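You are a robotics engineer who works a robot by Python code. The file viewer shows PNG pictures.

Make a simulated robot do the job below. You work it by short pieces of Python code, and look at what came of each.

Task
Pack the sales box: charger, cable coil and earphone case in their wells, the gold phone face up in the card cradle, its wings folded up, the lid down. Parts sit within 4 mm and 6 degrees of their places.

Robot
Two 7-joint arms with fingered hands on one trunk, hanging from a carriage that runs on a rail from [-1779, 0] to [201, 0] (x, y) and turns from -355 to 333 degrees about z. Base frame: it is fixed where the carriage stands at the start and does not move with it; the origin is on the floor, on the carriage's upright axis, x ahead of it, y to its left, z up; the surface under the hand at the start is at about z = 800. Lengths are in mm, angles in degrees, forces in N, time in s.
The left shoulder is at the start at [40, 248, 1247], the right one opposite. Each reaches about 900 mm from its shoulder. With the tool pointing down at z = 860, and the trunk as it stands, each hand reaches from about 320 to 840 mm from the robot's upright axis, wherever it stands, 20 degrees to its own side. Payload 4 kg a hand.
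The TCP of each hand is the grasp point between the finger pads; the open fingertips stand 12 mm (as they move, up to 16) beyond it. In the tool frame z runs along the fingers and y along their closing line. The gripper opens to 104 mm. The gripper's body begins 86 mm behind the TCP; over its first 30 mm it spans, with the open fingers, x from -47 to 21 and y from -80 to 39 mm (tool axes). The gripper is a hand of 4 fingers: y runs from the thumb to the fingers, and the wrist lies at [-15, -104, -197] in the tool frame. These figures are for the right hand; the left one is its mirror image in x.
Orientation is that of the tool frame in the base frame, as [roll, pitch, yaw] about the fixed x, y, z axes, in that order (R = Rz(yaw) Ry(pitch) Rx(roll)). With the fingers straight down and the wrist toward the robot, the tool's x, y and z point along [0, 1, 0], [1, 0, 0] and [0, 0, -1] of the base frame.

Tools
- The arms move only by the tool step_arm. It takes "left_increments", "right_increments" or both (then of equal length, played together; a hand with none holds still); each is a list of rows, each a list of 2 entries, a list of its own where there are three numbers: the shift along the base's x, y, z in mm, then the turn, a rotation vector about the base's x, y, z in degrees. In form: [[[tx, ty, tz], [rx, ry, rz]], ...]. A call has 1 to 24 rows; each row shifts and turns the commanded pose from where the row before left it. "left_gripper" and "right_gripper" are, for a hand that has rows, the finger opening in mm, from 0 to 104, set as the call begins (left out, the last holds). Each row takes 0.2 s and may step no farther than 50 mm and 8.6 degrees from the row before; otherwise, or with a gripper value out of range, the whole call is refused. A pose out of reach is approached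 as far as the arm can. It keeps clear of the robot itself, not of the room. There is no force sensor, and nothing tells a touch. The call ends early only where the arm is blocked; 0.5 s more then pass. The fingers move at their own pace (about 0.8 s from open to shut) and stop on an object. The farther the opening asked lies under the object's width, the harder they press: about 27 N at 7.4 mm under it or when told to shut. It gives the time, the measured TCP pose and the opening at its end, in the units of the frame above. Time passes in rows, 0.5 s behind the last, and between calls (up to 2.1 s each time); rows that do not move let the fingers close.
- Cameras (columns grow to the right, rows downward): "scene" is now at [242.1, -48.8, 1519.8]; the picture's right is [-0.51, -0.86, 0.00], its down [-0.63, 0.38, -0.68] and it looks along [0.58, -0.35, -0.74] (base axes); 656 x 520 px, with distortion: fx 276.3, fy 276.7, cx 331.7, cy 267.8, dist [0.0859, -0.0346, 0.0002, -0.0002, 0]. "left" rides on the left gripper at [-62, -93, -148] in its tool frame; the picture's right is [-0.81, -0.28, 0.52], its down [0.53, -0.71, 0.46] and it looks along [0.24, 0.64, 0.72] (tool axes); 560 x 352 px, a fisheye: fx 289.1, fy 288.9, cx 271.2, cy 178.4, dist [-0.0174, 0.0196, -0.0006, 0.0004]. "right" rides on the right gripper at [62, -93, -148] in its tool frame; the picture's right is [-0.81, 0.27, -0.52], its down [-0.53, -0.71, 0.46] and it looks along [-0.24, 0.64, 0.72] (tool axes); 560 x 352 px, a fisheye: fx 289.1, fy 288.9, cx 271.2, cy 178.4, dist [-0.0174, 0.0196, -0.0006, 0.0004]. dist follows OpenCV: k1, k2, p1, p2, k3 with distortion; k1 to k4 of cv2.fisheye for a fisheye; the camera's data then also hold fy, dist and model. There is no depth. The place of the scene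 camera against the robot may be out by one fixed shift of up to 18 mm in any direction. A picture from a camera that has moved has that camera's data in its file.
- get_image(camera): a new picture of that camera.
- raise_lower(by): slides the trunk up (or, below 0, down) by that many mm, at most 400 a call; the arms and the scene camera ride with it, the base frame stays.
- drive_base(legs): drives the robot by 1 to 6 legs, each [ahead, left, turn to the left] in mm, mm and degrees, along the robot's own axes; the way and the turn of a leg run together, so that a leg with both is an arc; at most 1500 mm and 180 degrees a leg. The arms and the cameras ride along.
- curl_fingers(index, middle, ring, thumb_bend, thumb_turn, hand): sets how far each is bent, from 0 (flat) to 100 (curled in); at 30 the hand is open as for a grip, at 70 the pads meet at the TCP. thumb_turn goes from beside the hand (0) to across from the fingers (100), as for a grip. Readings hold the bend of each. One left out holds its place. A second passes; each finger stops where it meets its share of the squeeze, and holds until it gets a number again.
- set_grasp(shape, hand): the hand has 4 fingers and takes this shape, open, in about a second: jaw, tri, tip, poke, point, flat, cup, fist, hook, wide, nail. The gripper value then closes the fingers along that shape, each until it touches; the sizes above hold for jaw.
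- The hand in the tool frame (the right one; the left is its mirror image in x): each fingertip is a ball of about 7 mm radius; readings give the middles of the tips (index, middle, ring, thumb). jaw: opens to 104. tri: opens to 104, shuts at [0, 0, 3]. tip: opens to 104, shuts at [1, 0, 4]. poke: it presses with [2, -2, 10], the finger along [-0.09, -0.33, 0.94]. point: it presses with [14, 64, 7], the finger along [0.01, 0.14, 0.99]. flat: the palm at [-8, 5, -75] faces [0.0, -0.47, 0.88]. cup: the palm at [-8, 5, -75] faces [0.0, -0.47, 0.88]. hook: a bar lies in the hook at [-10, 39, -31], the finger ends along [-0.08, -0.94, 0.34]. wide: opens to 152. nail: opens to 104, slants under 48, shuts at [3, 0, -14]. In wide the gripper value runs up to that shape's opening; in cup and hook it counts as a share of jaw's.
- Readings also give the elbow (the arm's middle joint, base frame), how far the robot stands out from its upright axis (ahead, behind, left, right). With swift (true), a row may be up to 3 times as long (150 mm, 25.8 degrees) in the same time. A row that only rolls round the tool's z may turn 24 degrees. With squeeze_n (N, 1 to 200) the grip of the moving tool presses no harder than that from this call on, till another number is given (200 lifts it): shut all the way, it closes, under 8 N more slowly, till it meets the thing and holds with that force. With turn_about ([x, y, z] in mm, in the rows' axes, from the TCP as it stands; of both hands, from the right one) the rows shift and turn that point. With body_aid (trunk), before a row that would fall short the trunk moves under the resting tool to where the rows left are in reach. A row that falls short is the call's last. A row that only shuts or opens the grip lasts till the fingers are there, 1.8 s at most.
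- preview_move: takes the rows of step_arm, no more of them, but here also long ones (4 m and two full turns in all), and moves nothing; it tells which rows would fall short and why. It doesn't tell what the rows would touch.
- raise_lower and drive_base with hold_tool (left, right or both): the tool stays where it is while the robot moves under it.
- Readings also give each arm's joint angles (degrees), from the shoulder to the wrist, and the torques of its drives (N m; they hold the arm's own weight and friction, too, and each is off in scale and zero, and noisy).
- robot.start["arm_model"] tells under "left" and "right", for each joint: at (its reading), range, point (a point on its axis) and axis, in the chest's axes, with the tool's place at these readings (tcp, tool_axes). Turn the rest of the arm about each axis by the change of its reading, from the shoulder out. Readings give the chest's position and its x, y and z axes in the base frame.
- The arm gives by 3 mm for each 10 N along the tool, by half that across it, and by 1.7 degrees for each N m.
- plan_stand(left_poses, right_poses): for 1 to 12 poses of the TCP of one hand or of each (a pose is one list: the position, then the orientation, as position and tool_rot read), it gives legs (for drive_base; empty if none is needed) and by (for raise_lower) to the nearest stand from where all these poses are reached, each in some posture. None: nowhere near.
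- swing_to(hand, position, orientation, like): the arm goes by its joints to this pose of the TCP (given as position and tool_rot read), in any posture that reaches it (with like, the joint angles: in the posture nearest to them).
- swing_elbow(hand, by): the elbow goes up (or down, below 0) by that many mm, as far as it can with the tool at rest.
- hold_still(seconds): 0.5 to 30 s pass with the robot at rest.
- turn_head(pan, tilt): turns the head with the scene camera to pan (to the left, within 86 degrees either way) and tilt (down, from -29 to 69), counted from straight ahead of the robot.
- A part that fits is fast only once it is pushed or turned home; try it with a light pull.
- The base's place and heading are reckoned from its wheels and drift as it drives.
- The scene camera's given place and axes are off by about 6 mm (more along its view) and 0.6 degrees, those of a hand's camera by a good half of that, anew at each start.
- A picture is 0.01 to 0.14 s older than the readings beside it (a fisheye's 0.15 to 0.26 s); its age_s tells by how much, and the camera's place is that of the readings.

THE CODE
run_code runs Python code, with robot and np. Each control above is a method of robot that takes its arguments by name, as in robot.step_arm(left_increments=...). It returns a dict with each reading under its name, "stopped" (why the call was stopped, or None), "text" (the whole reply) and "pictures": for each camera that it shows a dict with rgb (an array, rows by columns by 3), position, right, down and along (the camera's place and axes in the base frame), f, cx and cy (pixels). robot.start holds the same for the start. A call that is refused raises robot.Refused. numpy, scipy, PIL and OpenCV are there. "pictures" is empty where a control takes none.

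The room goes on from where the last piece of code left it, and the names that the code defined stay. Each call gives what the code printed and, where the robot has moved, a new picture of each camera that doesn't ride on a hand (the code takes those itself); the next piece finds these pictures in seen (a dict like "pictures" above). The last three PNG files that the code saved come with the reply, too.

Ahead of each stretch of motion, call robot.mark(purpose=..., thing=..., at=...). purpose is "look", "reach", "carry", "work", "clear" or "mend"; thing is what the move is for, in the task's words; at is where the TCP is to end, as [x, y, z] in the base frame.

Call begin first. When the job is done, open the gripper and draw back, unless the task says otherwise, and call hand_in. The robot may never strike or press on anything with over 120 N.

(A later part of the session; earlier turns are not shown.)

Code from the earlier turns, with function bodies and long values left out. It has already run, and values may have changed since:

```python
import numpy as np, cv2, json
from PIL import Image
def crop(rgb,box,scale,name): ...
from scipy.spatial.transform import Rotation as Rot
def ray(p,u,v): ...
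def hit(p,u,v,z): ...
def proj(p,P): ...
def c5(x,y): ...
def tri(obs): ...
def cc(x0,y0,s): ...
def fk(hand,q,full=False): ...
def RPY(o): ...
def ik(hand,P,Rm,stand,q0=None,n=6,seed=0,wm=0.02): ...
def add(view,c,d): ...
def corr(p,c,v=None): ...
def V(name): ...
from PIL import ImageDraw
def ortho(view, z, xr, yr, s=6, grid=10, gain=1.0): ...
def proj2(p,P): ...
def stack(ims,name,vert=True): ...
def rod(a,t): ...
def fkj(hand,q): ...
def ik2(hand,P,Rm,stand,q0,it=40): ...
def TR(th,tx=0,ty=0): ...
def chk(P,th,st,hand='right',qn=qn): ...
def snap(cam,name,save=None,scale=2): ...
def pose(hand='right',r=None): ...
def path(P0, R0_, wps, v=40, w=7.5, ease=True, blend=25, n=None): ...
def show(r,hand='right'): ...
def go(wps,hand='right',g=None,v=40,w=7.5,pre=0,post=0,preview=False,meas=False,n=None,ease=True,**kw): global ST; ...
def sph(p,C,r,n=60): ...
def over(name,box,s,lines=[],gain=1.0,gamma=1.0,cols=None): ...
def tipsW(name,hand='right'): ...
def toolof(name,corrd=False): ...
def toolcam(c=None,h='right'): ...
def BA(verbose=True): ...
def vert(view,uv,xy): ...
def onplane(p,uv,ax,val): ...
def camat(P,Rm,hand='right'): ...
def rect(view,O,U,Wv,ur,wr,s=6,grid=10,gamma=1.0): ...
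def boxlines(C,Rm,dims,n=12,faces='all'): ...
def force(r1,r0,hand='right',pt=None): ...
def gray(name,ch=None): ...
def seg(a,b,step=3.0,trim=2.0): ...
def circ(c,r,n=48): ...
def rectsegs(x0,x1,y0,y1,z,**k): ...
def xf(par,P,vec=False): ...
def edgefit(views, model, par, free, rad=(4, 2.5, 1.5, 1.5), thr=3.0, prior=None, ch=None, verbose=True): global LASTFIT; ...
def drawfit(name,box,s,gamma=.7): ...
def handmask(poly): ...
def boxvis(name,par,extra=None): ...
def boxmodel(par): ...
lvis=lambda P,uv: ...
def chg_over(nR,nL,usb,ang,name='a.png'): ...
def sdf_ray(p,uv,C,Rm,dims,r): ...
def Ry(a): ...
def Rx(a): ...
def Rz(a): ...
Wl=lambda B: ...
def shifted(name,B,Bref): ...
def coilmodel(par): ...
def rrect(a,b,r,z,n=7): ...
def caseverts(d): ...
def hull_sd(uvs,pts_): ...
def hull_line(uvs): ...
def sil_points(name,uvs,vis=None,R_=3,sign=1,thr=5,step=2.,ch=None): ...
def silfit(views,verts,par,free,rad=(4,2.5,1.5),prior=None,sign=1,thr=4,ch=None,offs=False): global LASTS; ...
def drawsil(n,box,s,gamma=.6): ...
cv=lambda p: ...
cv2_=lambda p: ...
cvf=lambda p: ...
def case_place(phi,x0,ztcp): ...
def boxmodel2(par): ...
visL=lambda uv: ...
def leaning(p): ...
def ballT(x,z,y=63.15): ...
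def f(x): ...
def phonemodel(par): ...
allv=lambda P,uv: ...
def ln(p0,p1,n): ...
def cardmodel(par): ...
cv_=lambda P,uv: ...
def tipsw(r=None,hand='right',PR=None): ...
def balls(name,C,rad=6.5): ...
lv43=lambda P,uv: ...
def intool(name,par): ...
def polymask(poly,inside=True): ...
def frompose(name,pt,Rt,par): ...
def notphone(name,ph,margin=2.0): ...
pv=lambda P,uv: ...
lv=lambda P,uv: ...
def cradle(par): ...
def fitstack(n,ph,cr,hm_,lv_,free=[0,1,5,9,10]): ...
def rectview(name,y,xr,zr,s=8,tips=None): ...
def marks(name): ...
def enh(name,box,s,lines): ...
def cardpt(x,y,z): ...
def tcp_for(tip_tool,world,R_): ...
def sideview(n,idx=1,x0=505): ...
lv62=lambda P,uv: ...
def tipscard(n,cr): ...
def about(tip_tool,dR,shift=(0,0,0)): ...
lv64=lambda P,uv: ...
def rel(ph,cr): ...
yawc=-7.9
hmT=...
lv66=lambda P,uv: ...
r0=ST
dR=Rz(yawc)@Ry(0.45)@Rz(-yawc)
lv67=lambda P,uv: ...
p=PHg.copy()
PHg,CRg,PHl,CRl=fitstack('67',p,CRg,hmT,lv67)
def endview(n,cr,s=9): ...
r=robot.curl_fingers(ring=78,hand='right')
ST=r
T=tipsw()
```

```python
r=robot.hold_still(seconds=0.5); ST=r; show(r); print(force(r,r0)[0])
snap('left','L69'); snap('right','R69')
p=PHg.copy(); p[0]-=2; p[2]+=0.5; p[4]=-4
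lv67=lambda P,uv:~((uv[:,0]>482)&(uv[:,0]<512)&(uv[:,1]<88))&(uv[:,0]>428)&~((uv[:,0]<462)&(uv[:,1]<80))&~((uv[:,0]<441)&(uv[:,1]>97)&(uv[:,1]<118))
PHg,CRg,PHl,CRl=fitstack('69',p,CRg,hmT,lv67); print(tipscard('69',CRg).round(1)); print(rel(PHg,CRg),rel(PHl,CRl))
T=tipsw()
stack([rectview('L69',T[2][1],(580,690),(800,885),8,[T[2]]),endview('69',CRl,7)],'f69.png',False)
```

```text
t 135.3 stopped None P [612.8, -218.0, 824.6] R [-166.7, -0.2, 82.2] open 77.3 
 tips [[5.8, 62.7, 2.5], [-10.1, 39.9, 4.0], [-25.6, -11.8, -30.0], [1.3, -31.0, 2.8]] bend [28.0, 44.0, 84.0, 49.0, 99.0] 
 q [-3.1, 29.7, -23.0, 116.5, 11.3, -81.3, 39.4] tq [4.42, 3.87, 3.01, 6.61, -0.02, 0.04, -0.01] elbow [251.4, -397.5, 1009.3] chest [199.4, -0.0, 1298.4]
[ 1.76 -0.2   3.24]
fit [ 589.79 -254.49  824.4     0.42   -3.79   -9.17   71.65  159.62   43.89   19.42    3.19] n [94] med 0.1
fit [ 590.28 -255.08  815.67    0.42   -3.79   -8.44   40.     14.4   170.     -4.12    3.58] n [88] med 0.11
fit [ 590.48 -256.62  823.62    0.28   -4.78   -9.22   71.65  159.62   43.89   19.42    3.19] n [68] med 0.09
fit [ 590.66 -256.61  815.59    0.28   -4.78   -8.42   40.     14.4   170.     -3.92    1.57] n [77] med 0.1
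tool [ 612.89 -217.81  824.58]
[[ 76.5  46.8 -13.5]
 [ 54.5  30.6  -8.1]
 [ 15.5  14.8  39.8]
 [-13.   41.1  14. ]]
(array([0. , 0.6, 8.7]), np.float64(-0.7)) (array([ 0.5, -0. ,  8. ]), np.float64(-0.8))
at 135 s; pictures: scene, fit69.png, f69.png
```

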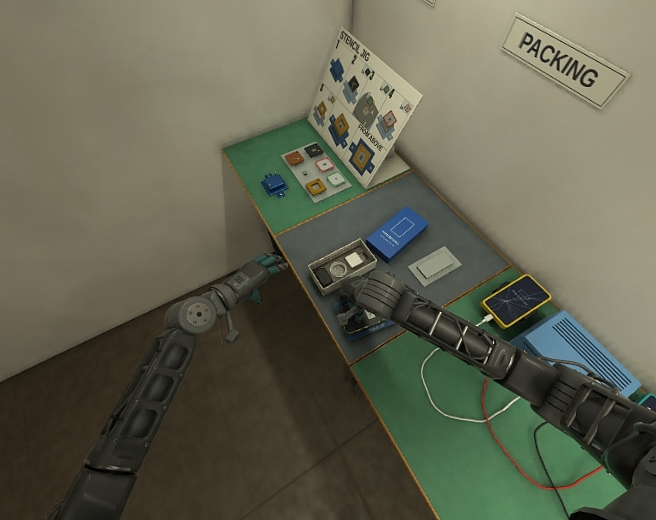

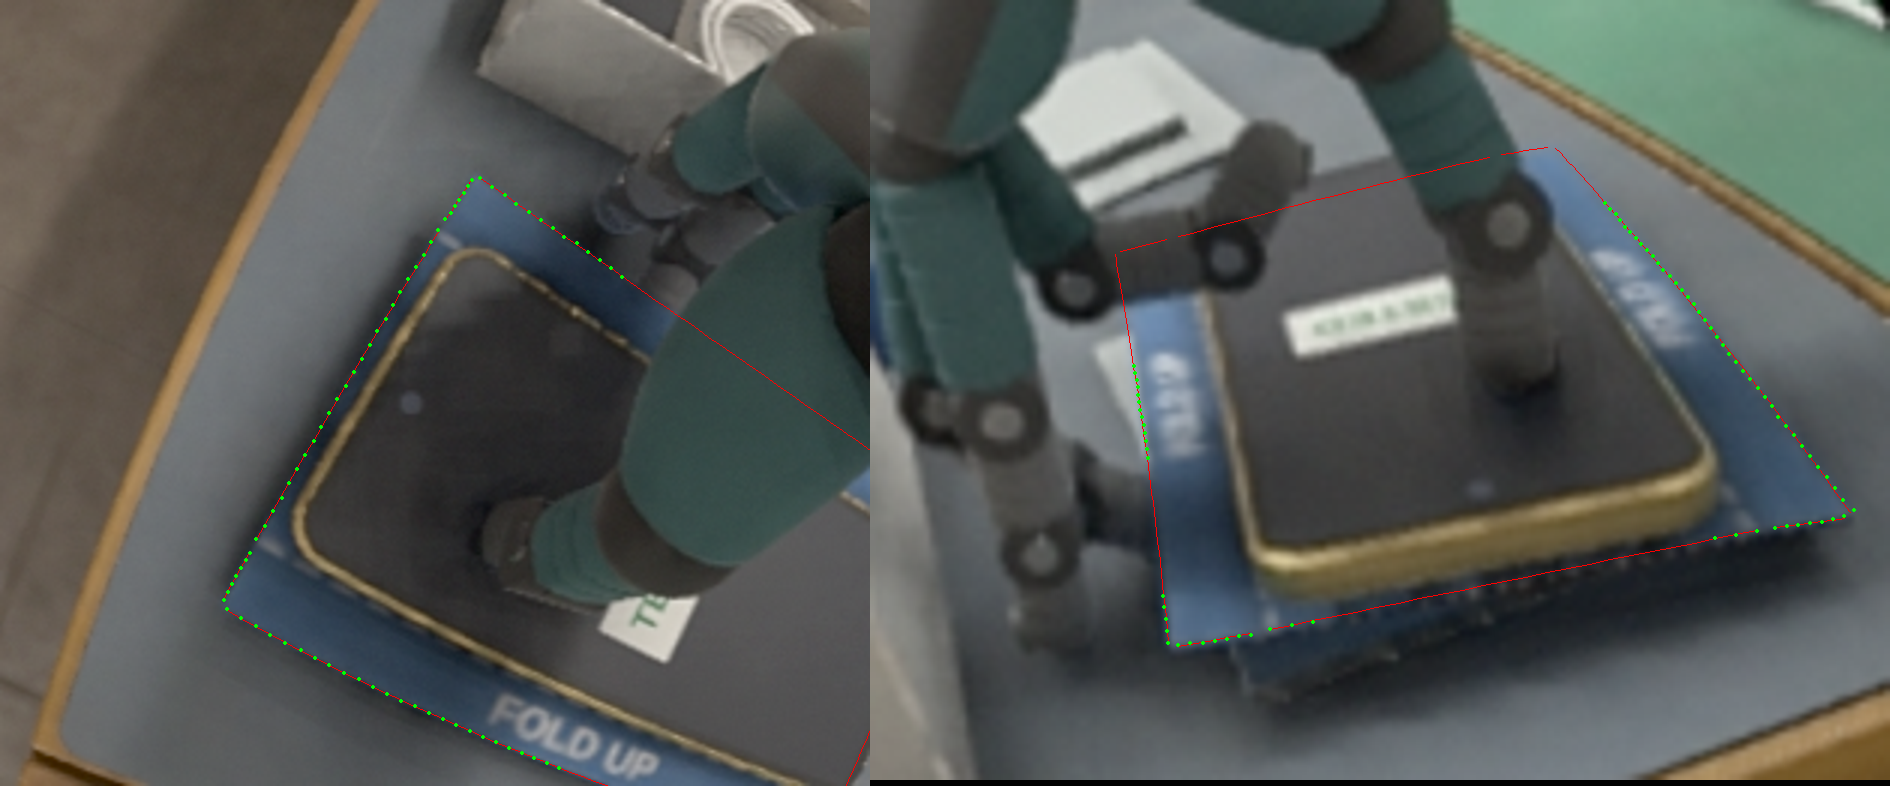

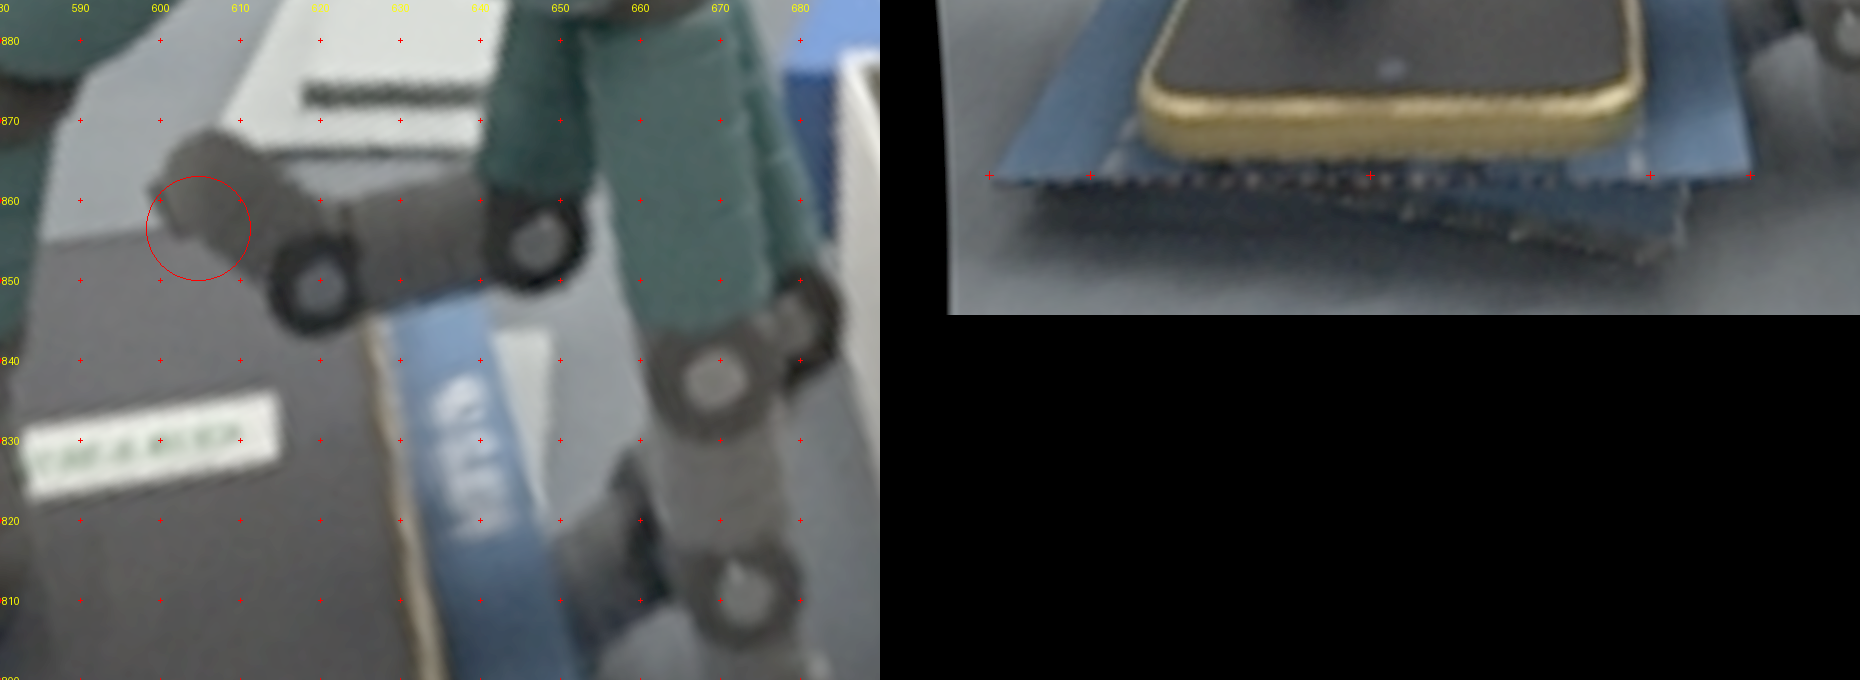

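```python
r=robot.curl_fingers(thumb_bend=65,hand='right'); ST=r; show(r); print(force(r,r0)[0])
snap('left','L70'); snap('right','R70')
stack([over('R70',(60,80,400,352),3,gamma=.6),over('L70',(370,10,560,150),5,gamma=.6)],'f70.png',False); sideview('70',1,550)
```

```text
t 136.6 stopped None P [611.2, -216.9, 825.2] R [-166.3, -0.2, 82.5] open 75.1 
 tips [[5.8, 62.7, 2.5], [-11.2, 37.2, 3.5], [-25.3, -8.8, -15.1], [1.1, -28.2, 4.0]] bend [28.0, 47.0, 78.0, 46.0, 100.0] 
 q [-2.9, 29.7, -23.0, 116.6, 11.6, -81.7, 39.4] tq [4.21, 3.79, 3.01, 5.73, -0.37, 0.48, 0.03] elbow [249.3, -399.7, 1009.9] chest [199.0, -0.1, 1298.4]
[-1.5  -0.35  6.8 ]
at 137 s; pictures: scene, f70.png, side70.png
```

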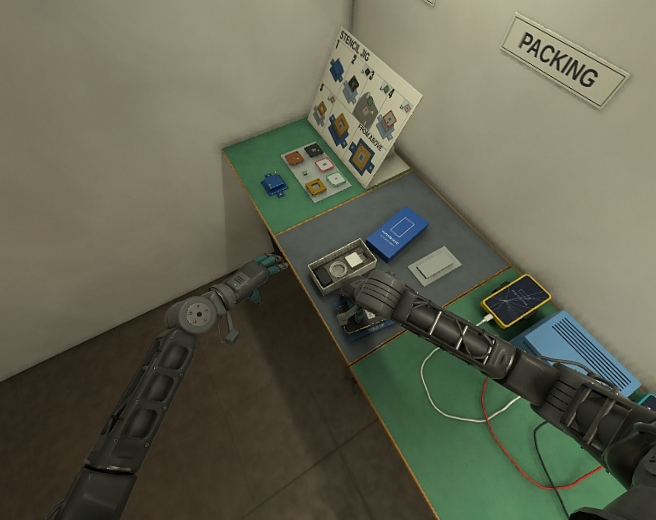

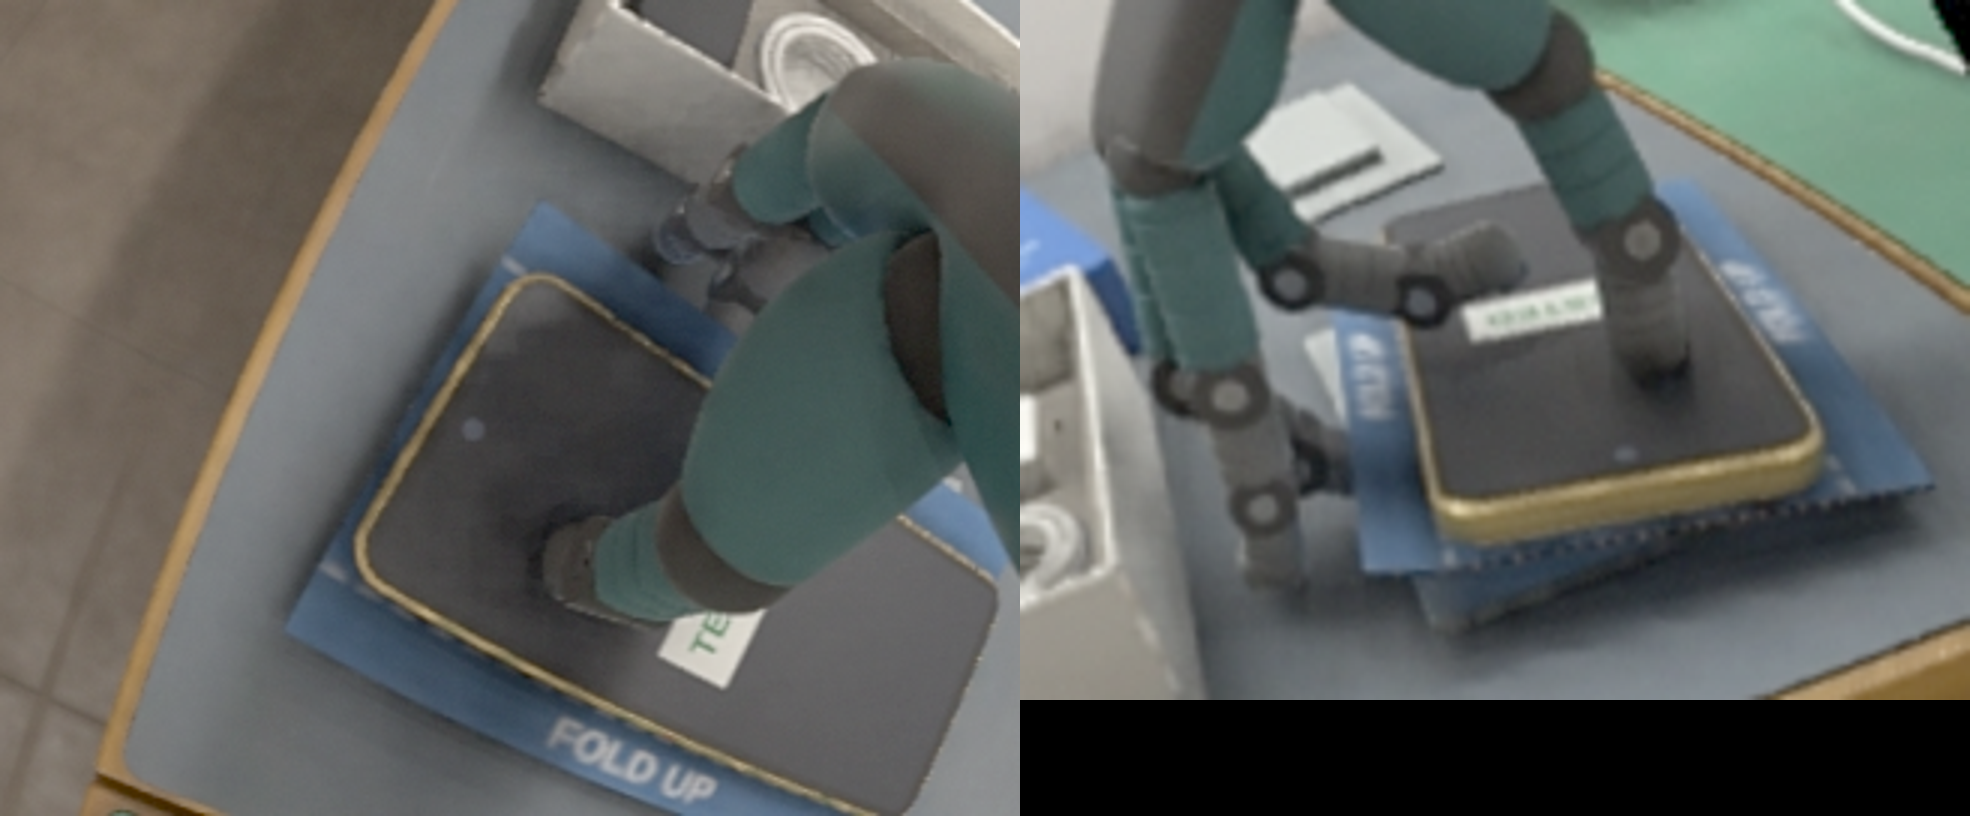

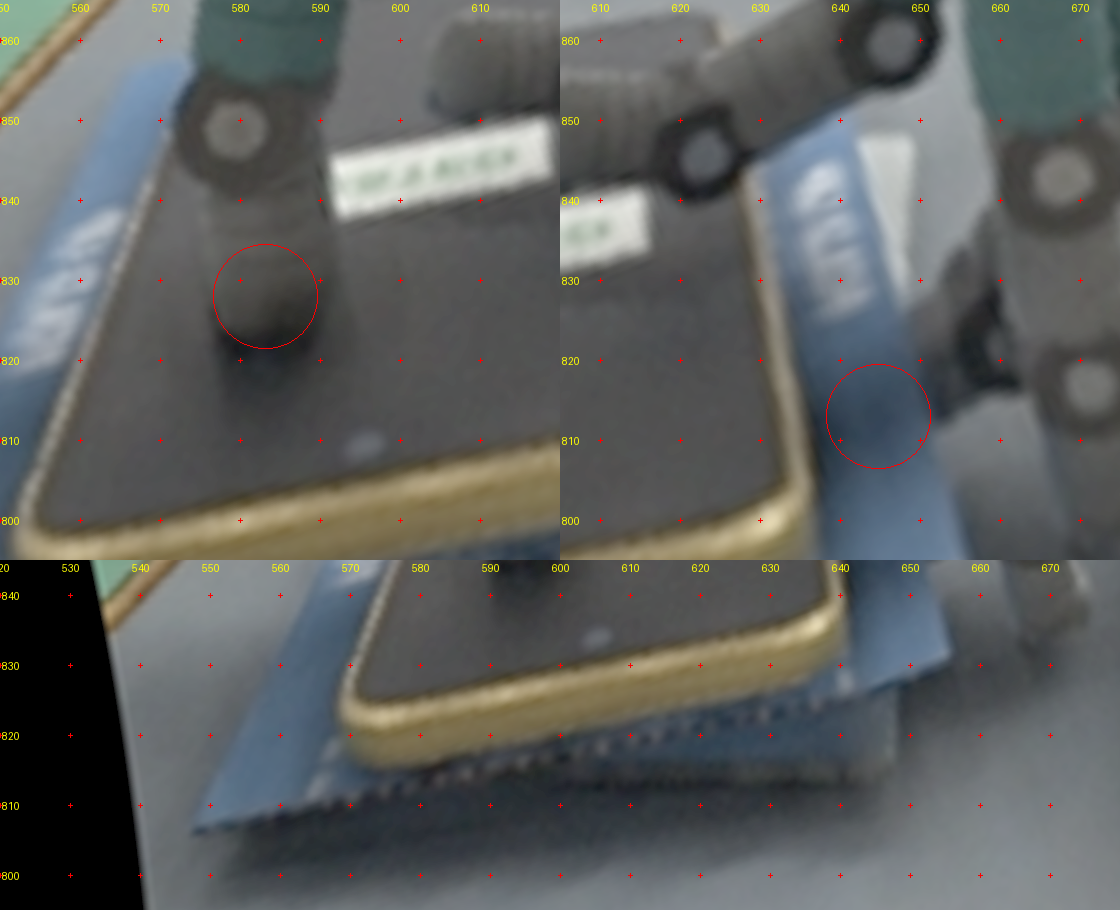

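```python
p=PHg.copy(); p[2]+=0.8; p[4]=-6; c=CRg.copy(); c[10]=10
lv70=lambda P,uv:~((uv[:,0]>482)&(uv[:,0]<512)&(uv[:,1]<88))&(uv[:,0]>428)&~((uv[:,0]<474)&(uv[:,1]<79))&~((uv[:,0]<439)&(uv[:,1]>92)&(uv[:,1]<112))
PHg,CRg,PHl,CRl=fitstack('70',p,c,hmT,lv70); print(tipscard('70',CRg).round(1)); print(rel(PHg,CRg),rel(PHl,CRl))
endview('70',CRl,9).save('end70.png')
# where is the block's near edge (pivot)? rise of the floor centre against tilt
for n,(x,z,t) in {'49':(595.4,815.0-813.4,3.1),'67':(590.5,1.1,2.4),'69':(590.5,2.4,4.3),'70':(CRl[0],CRl[2]-813.0,-CRl[4])}.items(): print(n,x-z/np.tan(np.radians(t)))
```

```text
fit [ 589.47 -254.43  825.79    0.65   -5.41   -9.23   71.65  159.62   43.89   19.42    3.19] n [95] med 0.11
fit [ 589.91 -254.96  817.1     0.65   -5.41   -8.44   40.     14.4   170.     -6.78    9.16] n [87] med 0.1
fit [ 590.19 -256.66  824.23    0.46   -6.19   -9.32   71.65  159.62   43.89   19.42    3.19] n [52] med 0.02
fit [ 590.45 -256.45  816.24    0.46   -6.19   -8.46   40.     14.4   170.     -4.56    8.28] n [76] med 0.1
tool [ 611.58 -217.46  826.64]
[[ 75.1  46.9 -15.5]
 [ 50.9  29.6  -7.9]
 [ 13.8  15.2  24.9]
 [-11.2  41.1  13. ]]
(array([0.3, 0.6, 8.7]), np.float64(-0.8)) (array([ 0.6, -0.2,  8. ]), np.float64(-0.9))
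49 565.8568465108184
67 564.2547950841328
69 558.5810221544076
70 560.5453249200265
at 137 s; pictures: fit70.png, end70.png
```

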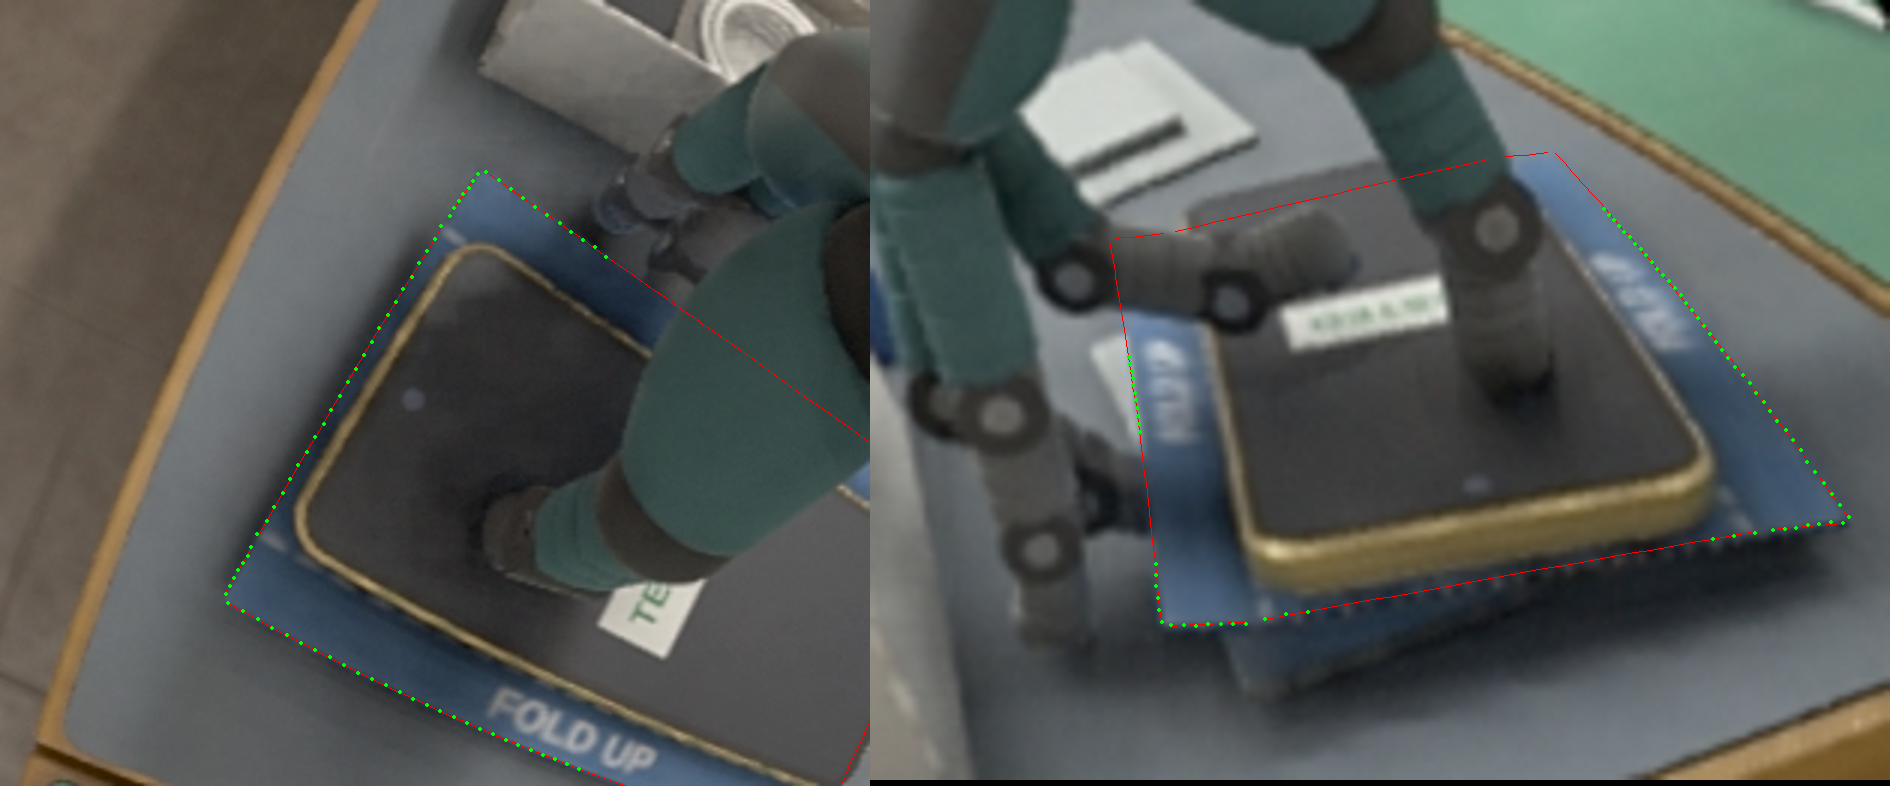

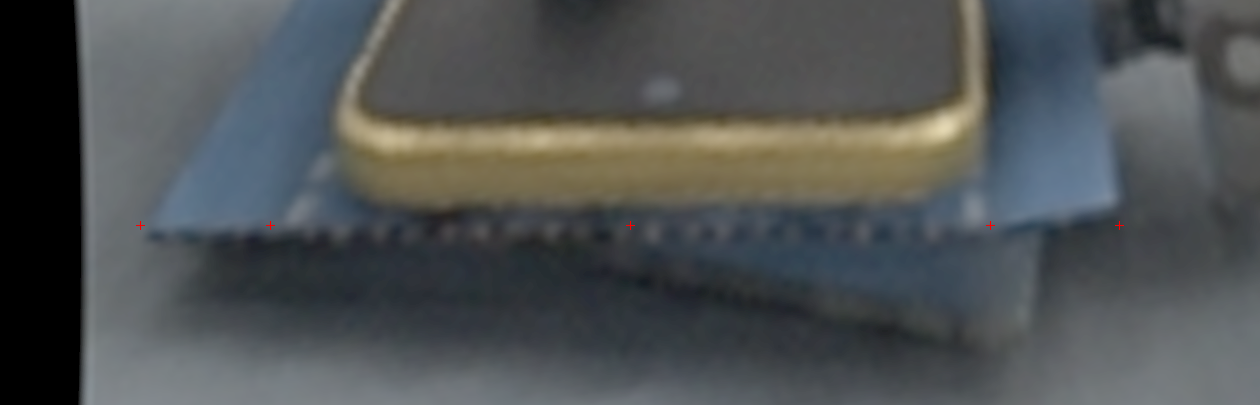

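```python
dR=Rz(yawc)@Ry(-5.0)@Rz(-yawc)
r=go([about((-11,37.2,3.5),dR,(1.0,0,-0.5))],n=3,post=1); print(force(r,r0)[0])
snap('left','L71'); snap('right','R71')
p=PHg.copy(); p[2]-=1.5; p[4]=-3; c=CRg.copy(); c[10]=30
PHg,CRg,PHl,CRl=fitstack('71',p,c,hmT,lv70); print(tipscard('71',CRg).round(1)); print(rel(PHg,CRg),rel(PHl,CRl))
endview('71',CRl,9).save('end71.png')
```

```text
t 137.8 stopped None P [613.1, -218.2, 828.1] R [-170.9, -0.2, 82.1] open 77.6 
 tips [[5.8, 62.7, 2.5], [-11.0, 38.3, 4.3], [-25.3, -8.8, -15.1], [1.6, -30.9, 4.1]] bend [28.0, 47.0, 78.0, 45.0, 99.0] 
 q [-5.2, 31.0, -23.6, 118.6, 7.9, -77.9, 41.7] tq [0.72, 4.97, 1.24, 1.45, -0.21, -0.14, -0.15] elbow [239.7, -405.7, 1011.3] chest [199.5, -0.3, 1298.4]
[-2.75  0.61 17.69]
fit [ 588.18 -254.63  824.15    0.66   -5.57   -9.36   71.65  159.62   43.89   19.42    3.19] n [93] med 0.11
fit [ 588.66 -255.16  815.46    0.66   -5.57   -8.65   40.     14.4   170.     -9.22   17.03] n [93] med 0.1
fit [ 589.62 -256.81  824.37    0.72   -7.49   -9.36   71.65  159.62   43.89   19.42    3.19] n [53] med 0.02
fit [ 590.07 -256.7   816.42    0.72   -7.49   -8.53   40.     14.4   170.     -5.04    8.58] n [75] med 0.11
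tool [ 612.83 -218.38  827.01]
[[ 79.3  46.5  -9.3]
 [ 55.5  29.5  -4.7]
 [ 15.1  14.9  26.3]
 [-11.5  41.3  13.2]]
(array([0.3, 0.5, 8.7]), np.float64(-0.7)) (array([ 0.6, -0.1,  7.9]), np.float64(-0.8))
at 138 s; pictures: scene, fit71.png, end71.png
```

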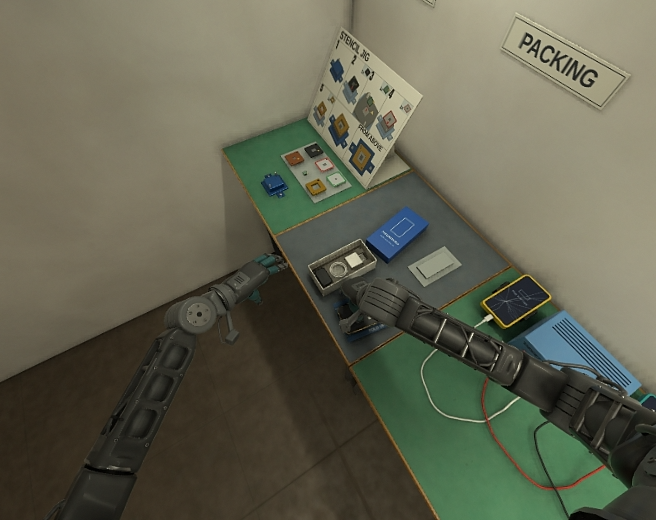

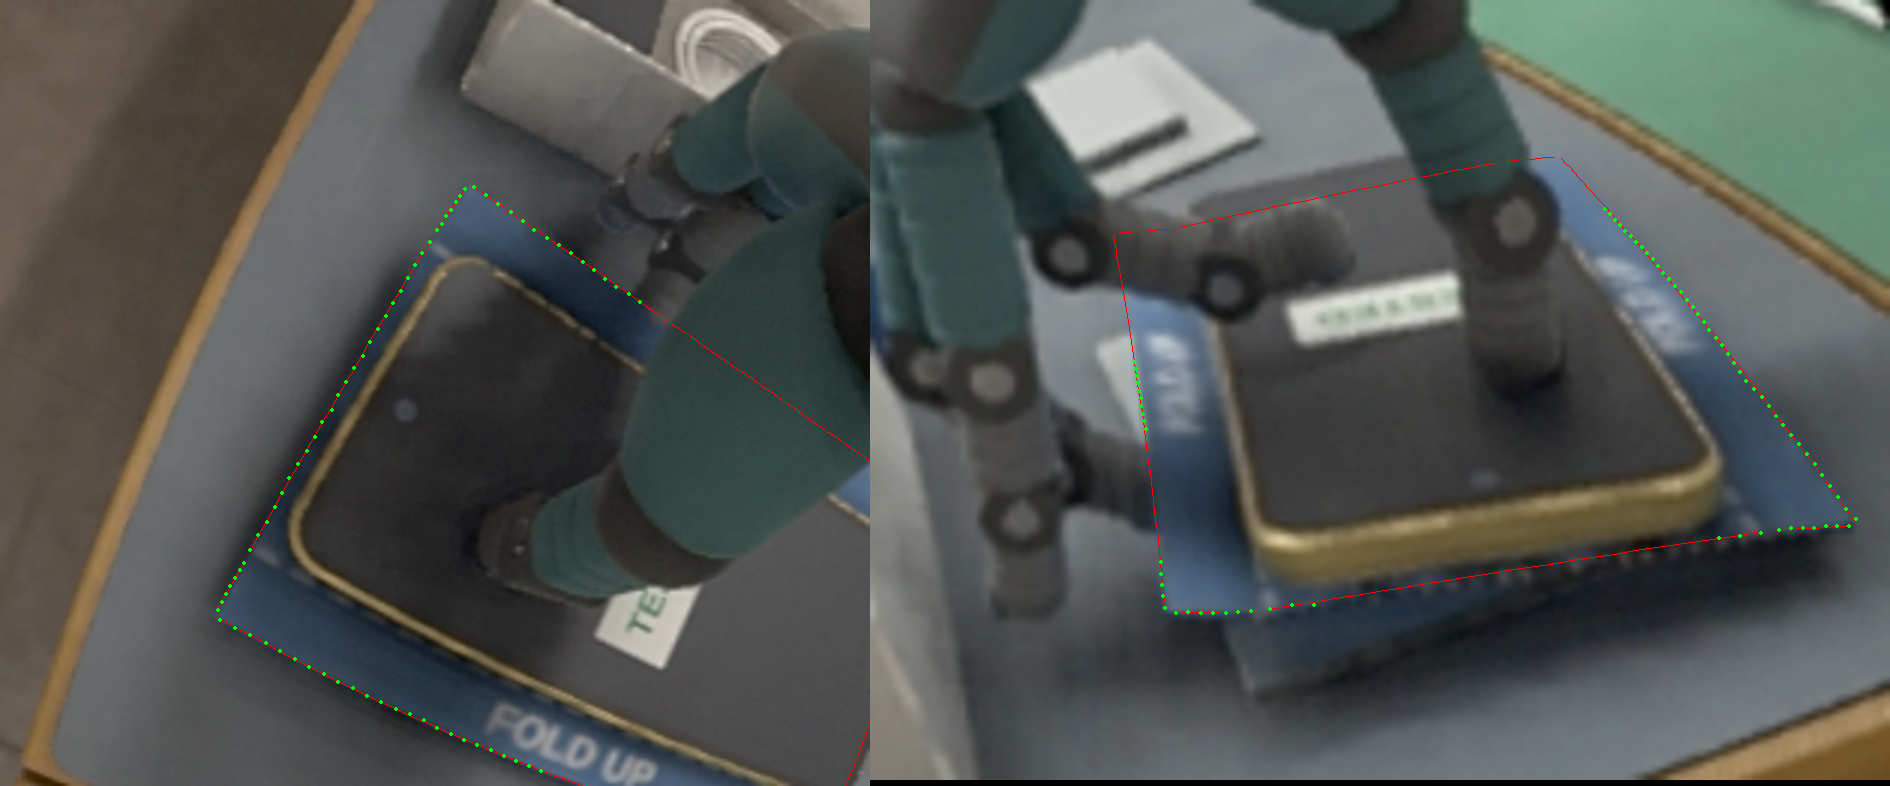

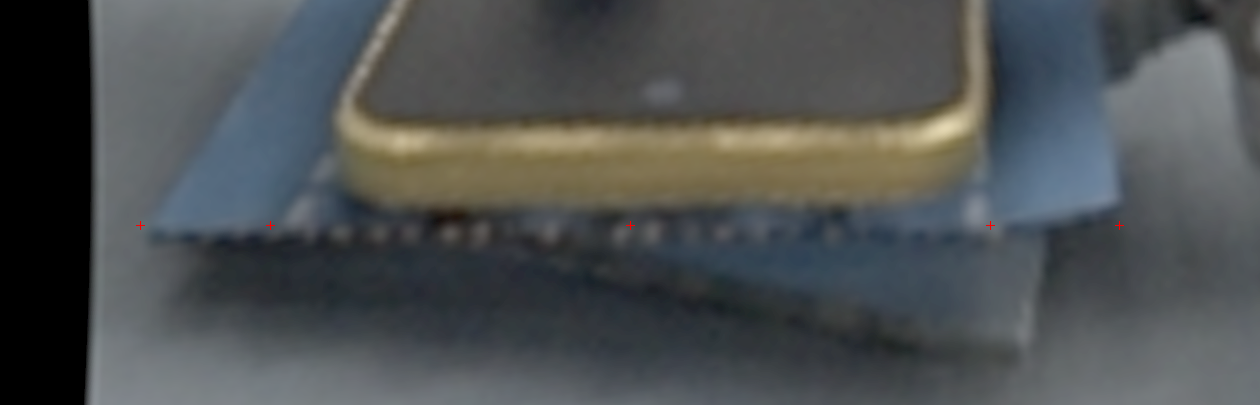

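```python
robot.mark(purpose='mend',thing='far wing of the card cradle',at=[615,-217,828])
mt=(-11,38,4)
dR=Rz(yawc)@Ry(6.0)@Rz(-yawc)
r=go([about(mt,dR,(-0.5,0,2.5))],n=2); print(force(r,r0)[0])
r=robot.curl_fingers(index=46,ring=92,hand='right'); ST=r; show(r)
snap('left','L72'); snap('right','R72')
print(tipscard('72',CRg).round(1)); print(tipsw().round(1))
stack([over('R72',(60,80,400,352),3,gamma=.6),over('L72',(370,10,560,150),5,gamma=.6)],'f72.png',False)
```

```text
t 139.1 stopped None P [611.1, -217.3, 827.1] R [-165.8, 0.2, 82.3] open 71.9 
 tips [[5.8, 62.7, 2.5], [-11.4, 35.5, 3.9], [-25.3, -8.8, -15.1], [1.9, -24.8, 4.2]] bend [28.0, 48.0, 78.0, 60.0, 100.0] 
 q [-2.1, 30.2, -23.4, 116.5, 12.4, -82.7, 39.6] tq [6.03, 3.7, 3.91, 6.93, -0.38, 0.39, 0.04] elbow [251.7, -398.7, 1009.4] chest [198.9, 0.1, 1298.2]
[-0.31  0.25  2.22]
t 140.4 stopped None P [612.9, -218.6, 827.4] R [-165.9, 0.3, 82.4] open 60.2 
 tips [[6.5, 47.1, 5.1], [-11.1, 38.2, 4.0], [-23.8, -19.1, -39.8], [1.0, -28.0, 5.5]] bend [39.0, 46.0, 89.0, 60.0, 99.0] 
 q [-2.2, 30.2, -23.5, 116.4, 12.1, -82.5, 39.7] tq [5.52, 4.11, 3.76, 7.18, -0.28, 0.49, 0.02] elbow [254.3, -401.0, 1008.0] chest [199.0, 0.1, 1298.3]
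[[ 62.1  47.6 -10.8]
 [ 54.4  30.   -6.4]
 [ 15.6  17.5  54.4]
 [ -8.6  41.2  14.4]]
[[ 657.8 -218.1  810.9]
 [ 647.2 -234.4  814.3]
 [ 601.  -240.8  870.8]
 [ 584.8 -213.8  828.9]]
at 140 s; pictures: scene, f72.png
```

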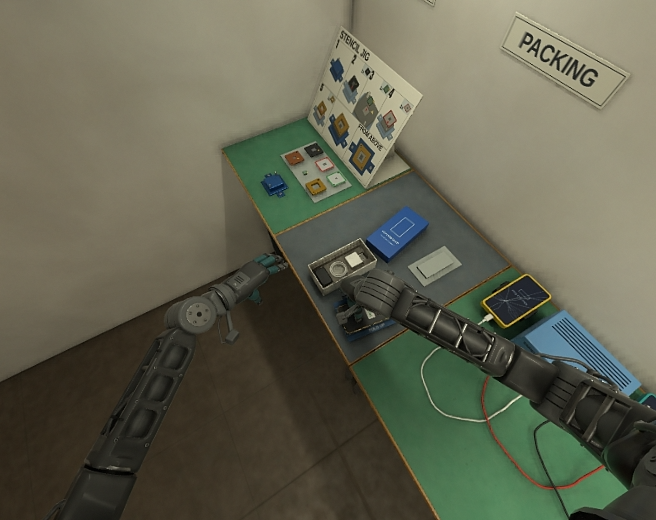

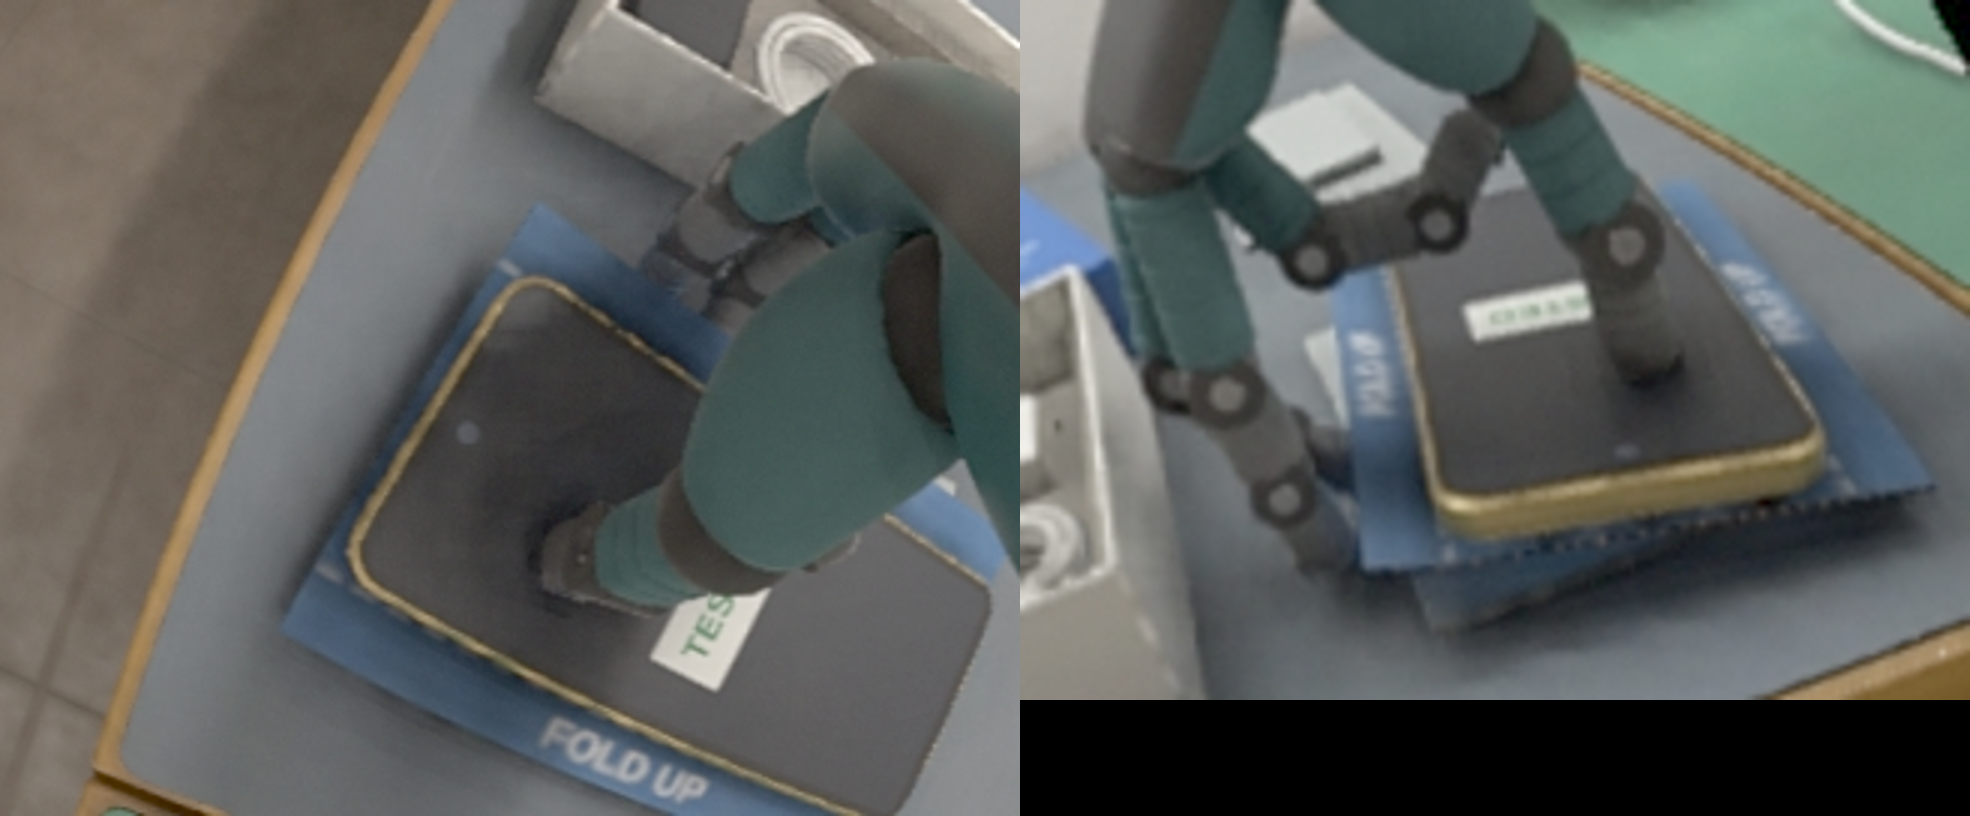

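```python
dR=Rz(yawc)@Ry(12.5)@Rz(-yawc)
wp=about(mt,dR,(-1.0,0,1.5)); go([wp],preview=True)
r=go([wp],w=5,post=1); print(force(r,r0)[0])
r=robot.curl_fingers(thumb_bend=71,hand='right'); ST=r; show(r)
snap('left','L73'); snap('right','R73')
print(tipscard('73',CRg).round(1)); print(tipsw().round(1))
stack([over('R73',(60,80,400,352),3,gamma=.6),over('L73',(370,10,560,150),5,gamma=.6)],'f73.png',False); sideview('73',1,570)
```

```text
4 every row is in reach
right fingertips at the last pose, as now bent (base frame): [[654.0, -218.0, 810.0], [644.0, -234.0, 815.0], [612.0, -243.0, 880.0], [587.0, -214.0, 844.0]]
t 141.6 stopped None P [616.4, -219.2, 837.4] R [-153.4, 0.0, 82.1] open 41.1 
 tips [[5.3, 37.6, 3.2], [-10.4, 33.2, 2.6], [-24.5, -16.0, -47.7], [1.6, -18.0, 4.7]] bend [47.0, 50.0, 92.0, 67.0, 100.0] 
 q [5.9, 27.4, -22.4, 109.5, 22.1, -94.4, 35.5] tq [8.06, 3.33, 4.09, 7.37, -0.14, 0.28, 0.0] elbow [294.7, -384.0, 1007.0] chest [198.9, 0.1, 1298.3]
[ 0.85  0.07 -1.35]
t 142.5 stopped None P [616.1, -219.1, 837.1] R [-153.4, 0.0, 82.1] open 29.4 
 tips [[5.3, 37.6, 3.2], [-10.4, 33.2, 2.6], [-24.5, -16.0, -47.7], [2.1, -5.9, 1.8]] bend [47.0, 50.0, 92.0, 71.0, 100.0] 
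 q [5.9, 27.4, -22.5, 109.6, 22.1, -94.3, 35.6] tq [8.19, 3.87, 4.34, 7.46, -0.12, 0.32, 0.01] elbow [294.7, -384.0, 1007.0] chest [198.9, 0.1, 1298.3]
[[50.8 44.1 -5.3]
 [47.7 28.4 -2.3]
 [33.3 14.9 66.7]
 [14.9 40.7 19.2]]
[[ 648.7 -218.3  817.4]
 [ 642.9 -233.3  819.9]
 [ 619.7 -244.3  886.9]
 [ 610.4 -216.2  838.1]]
at 143 s; pictures: scene, f73.png, side73.png
```

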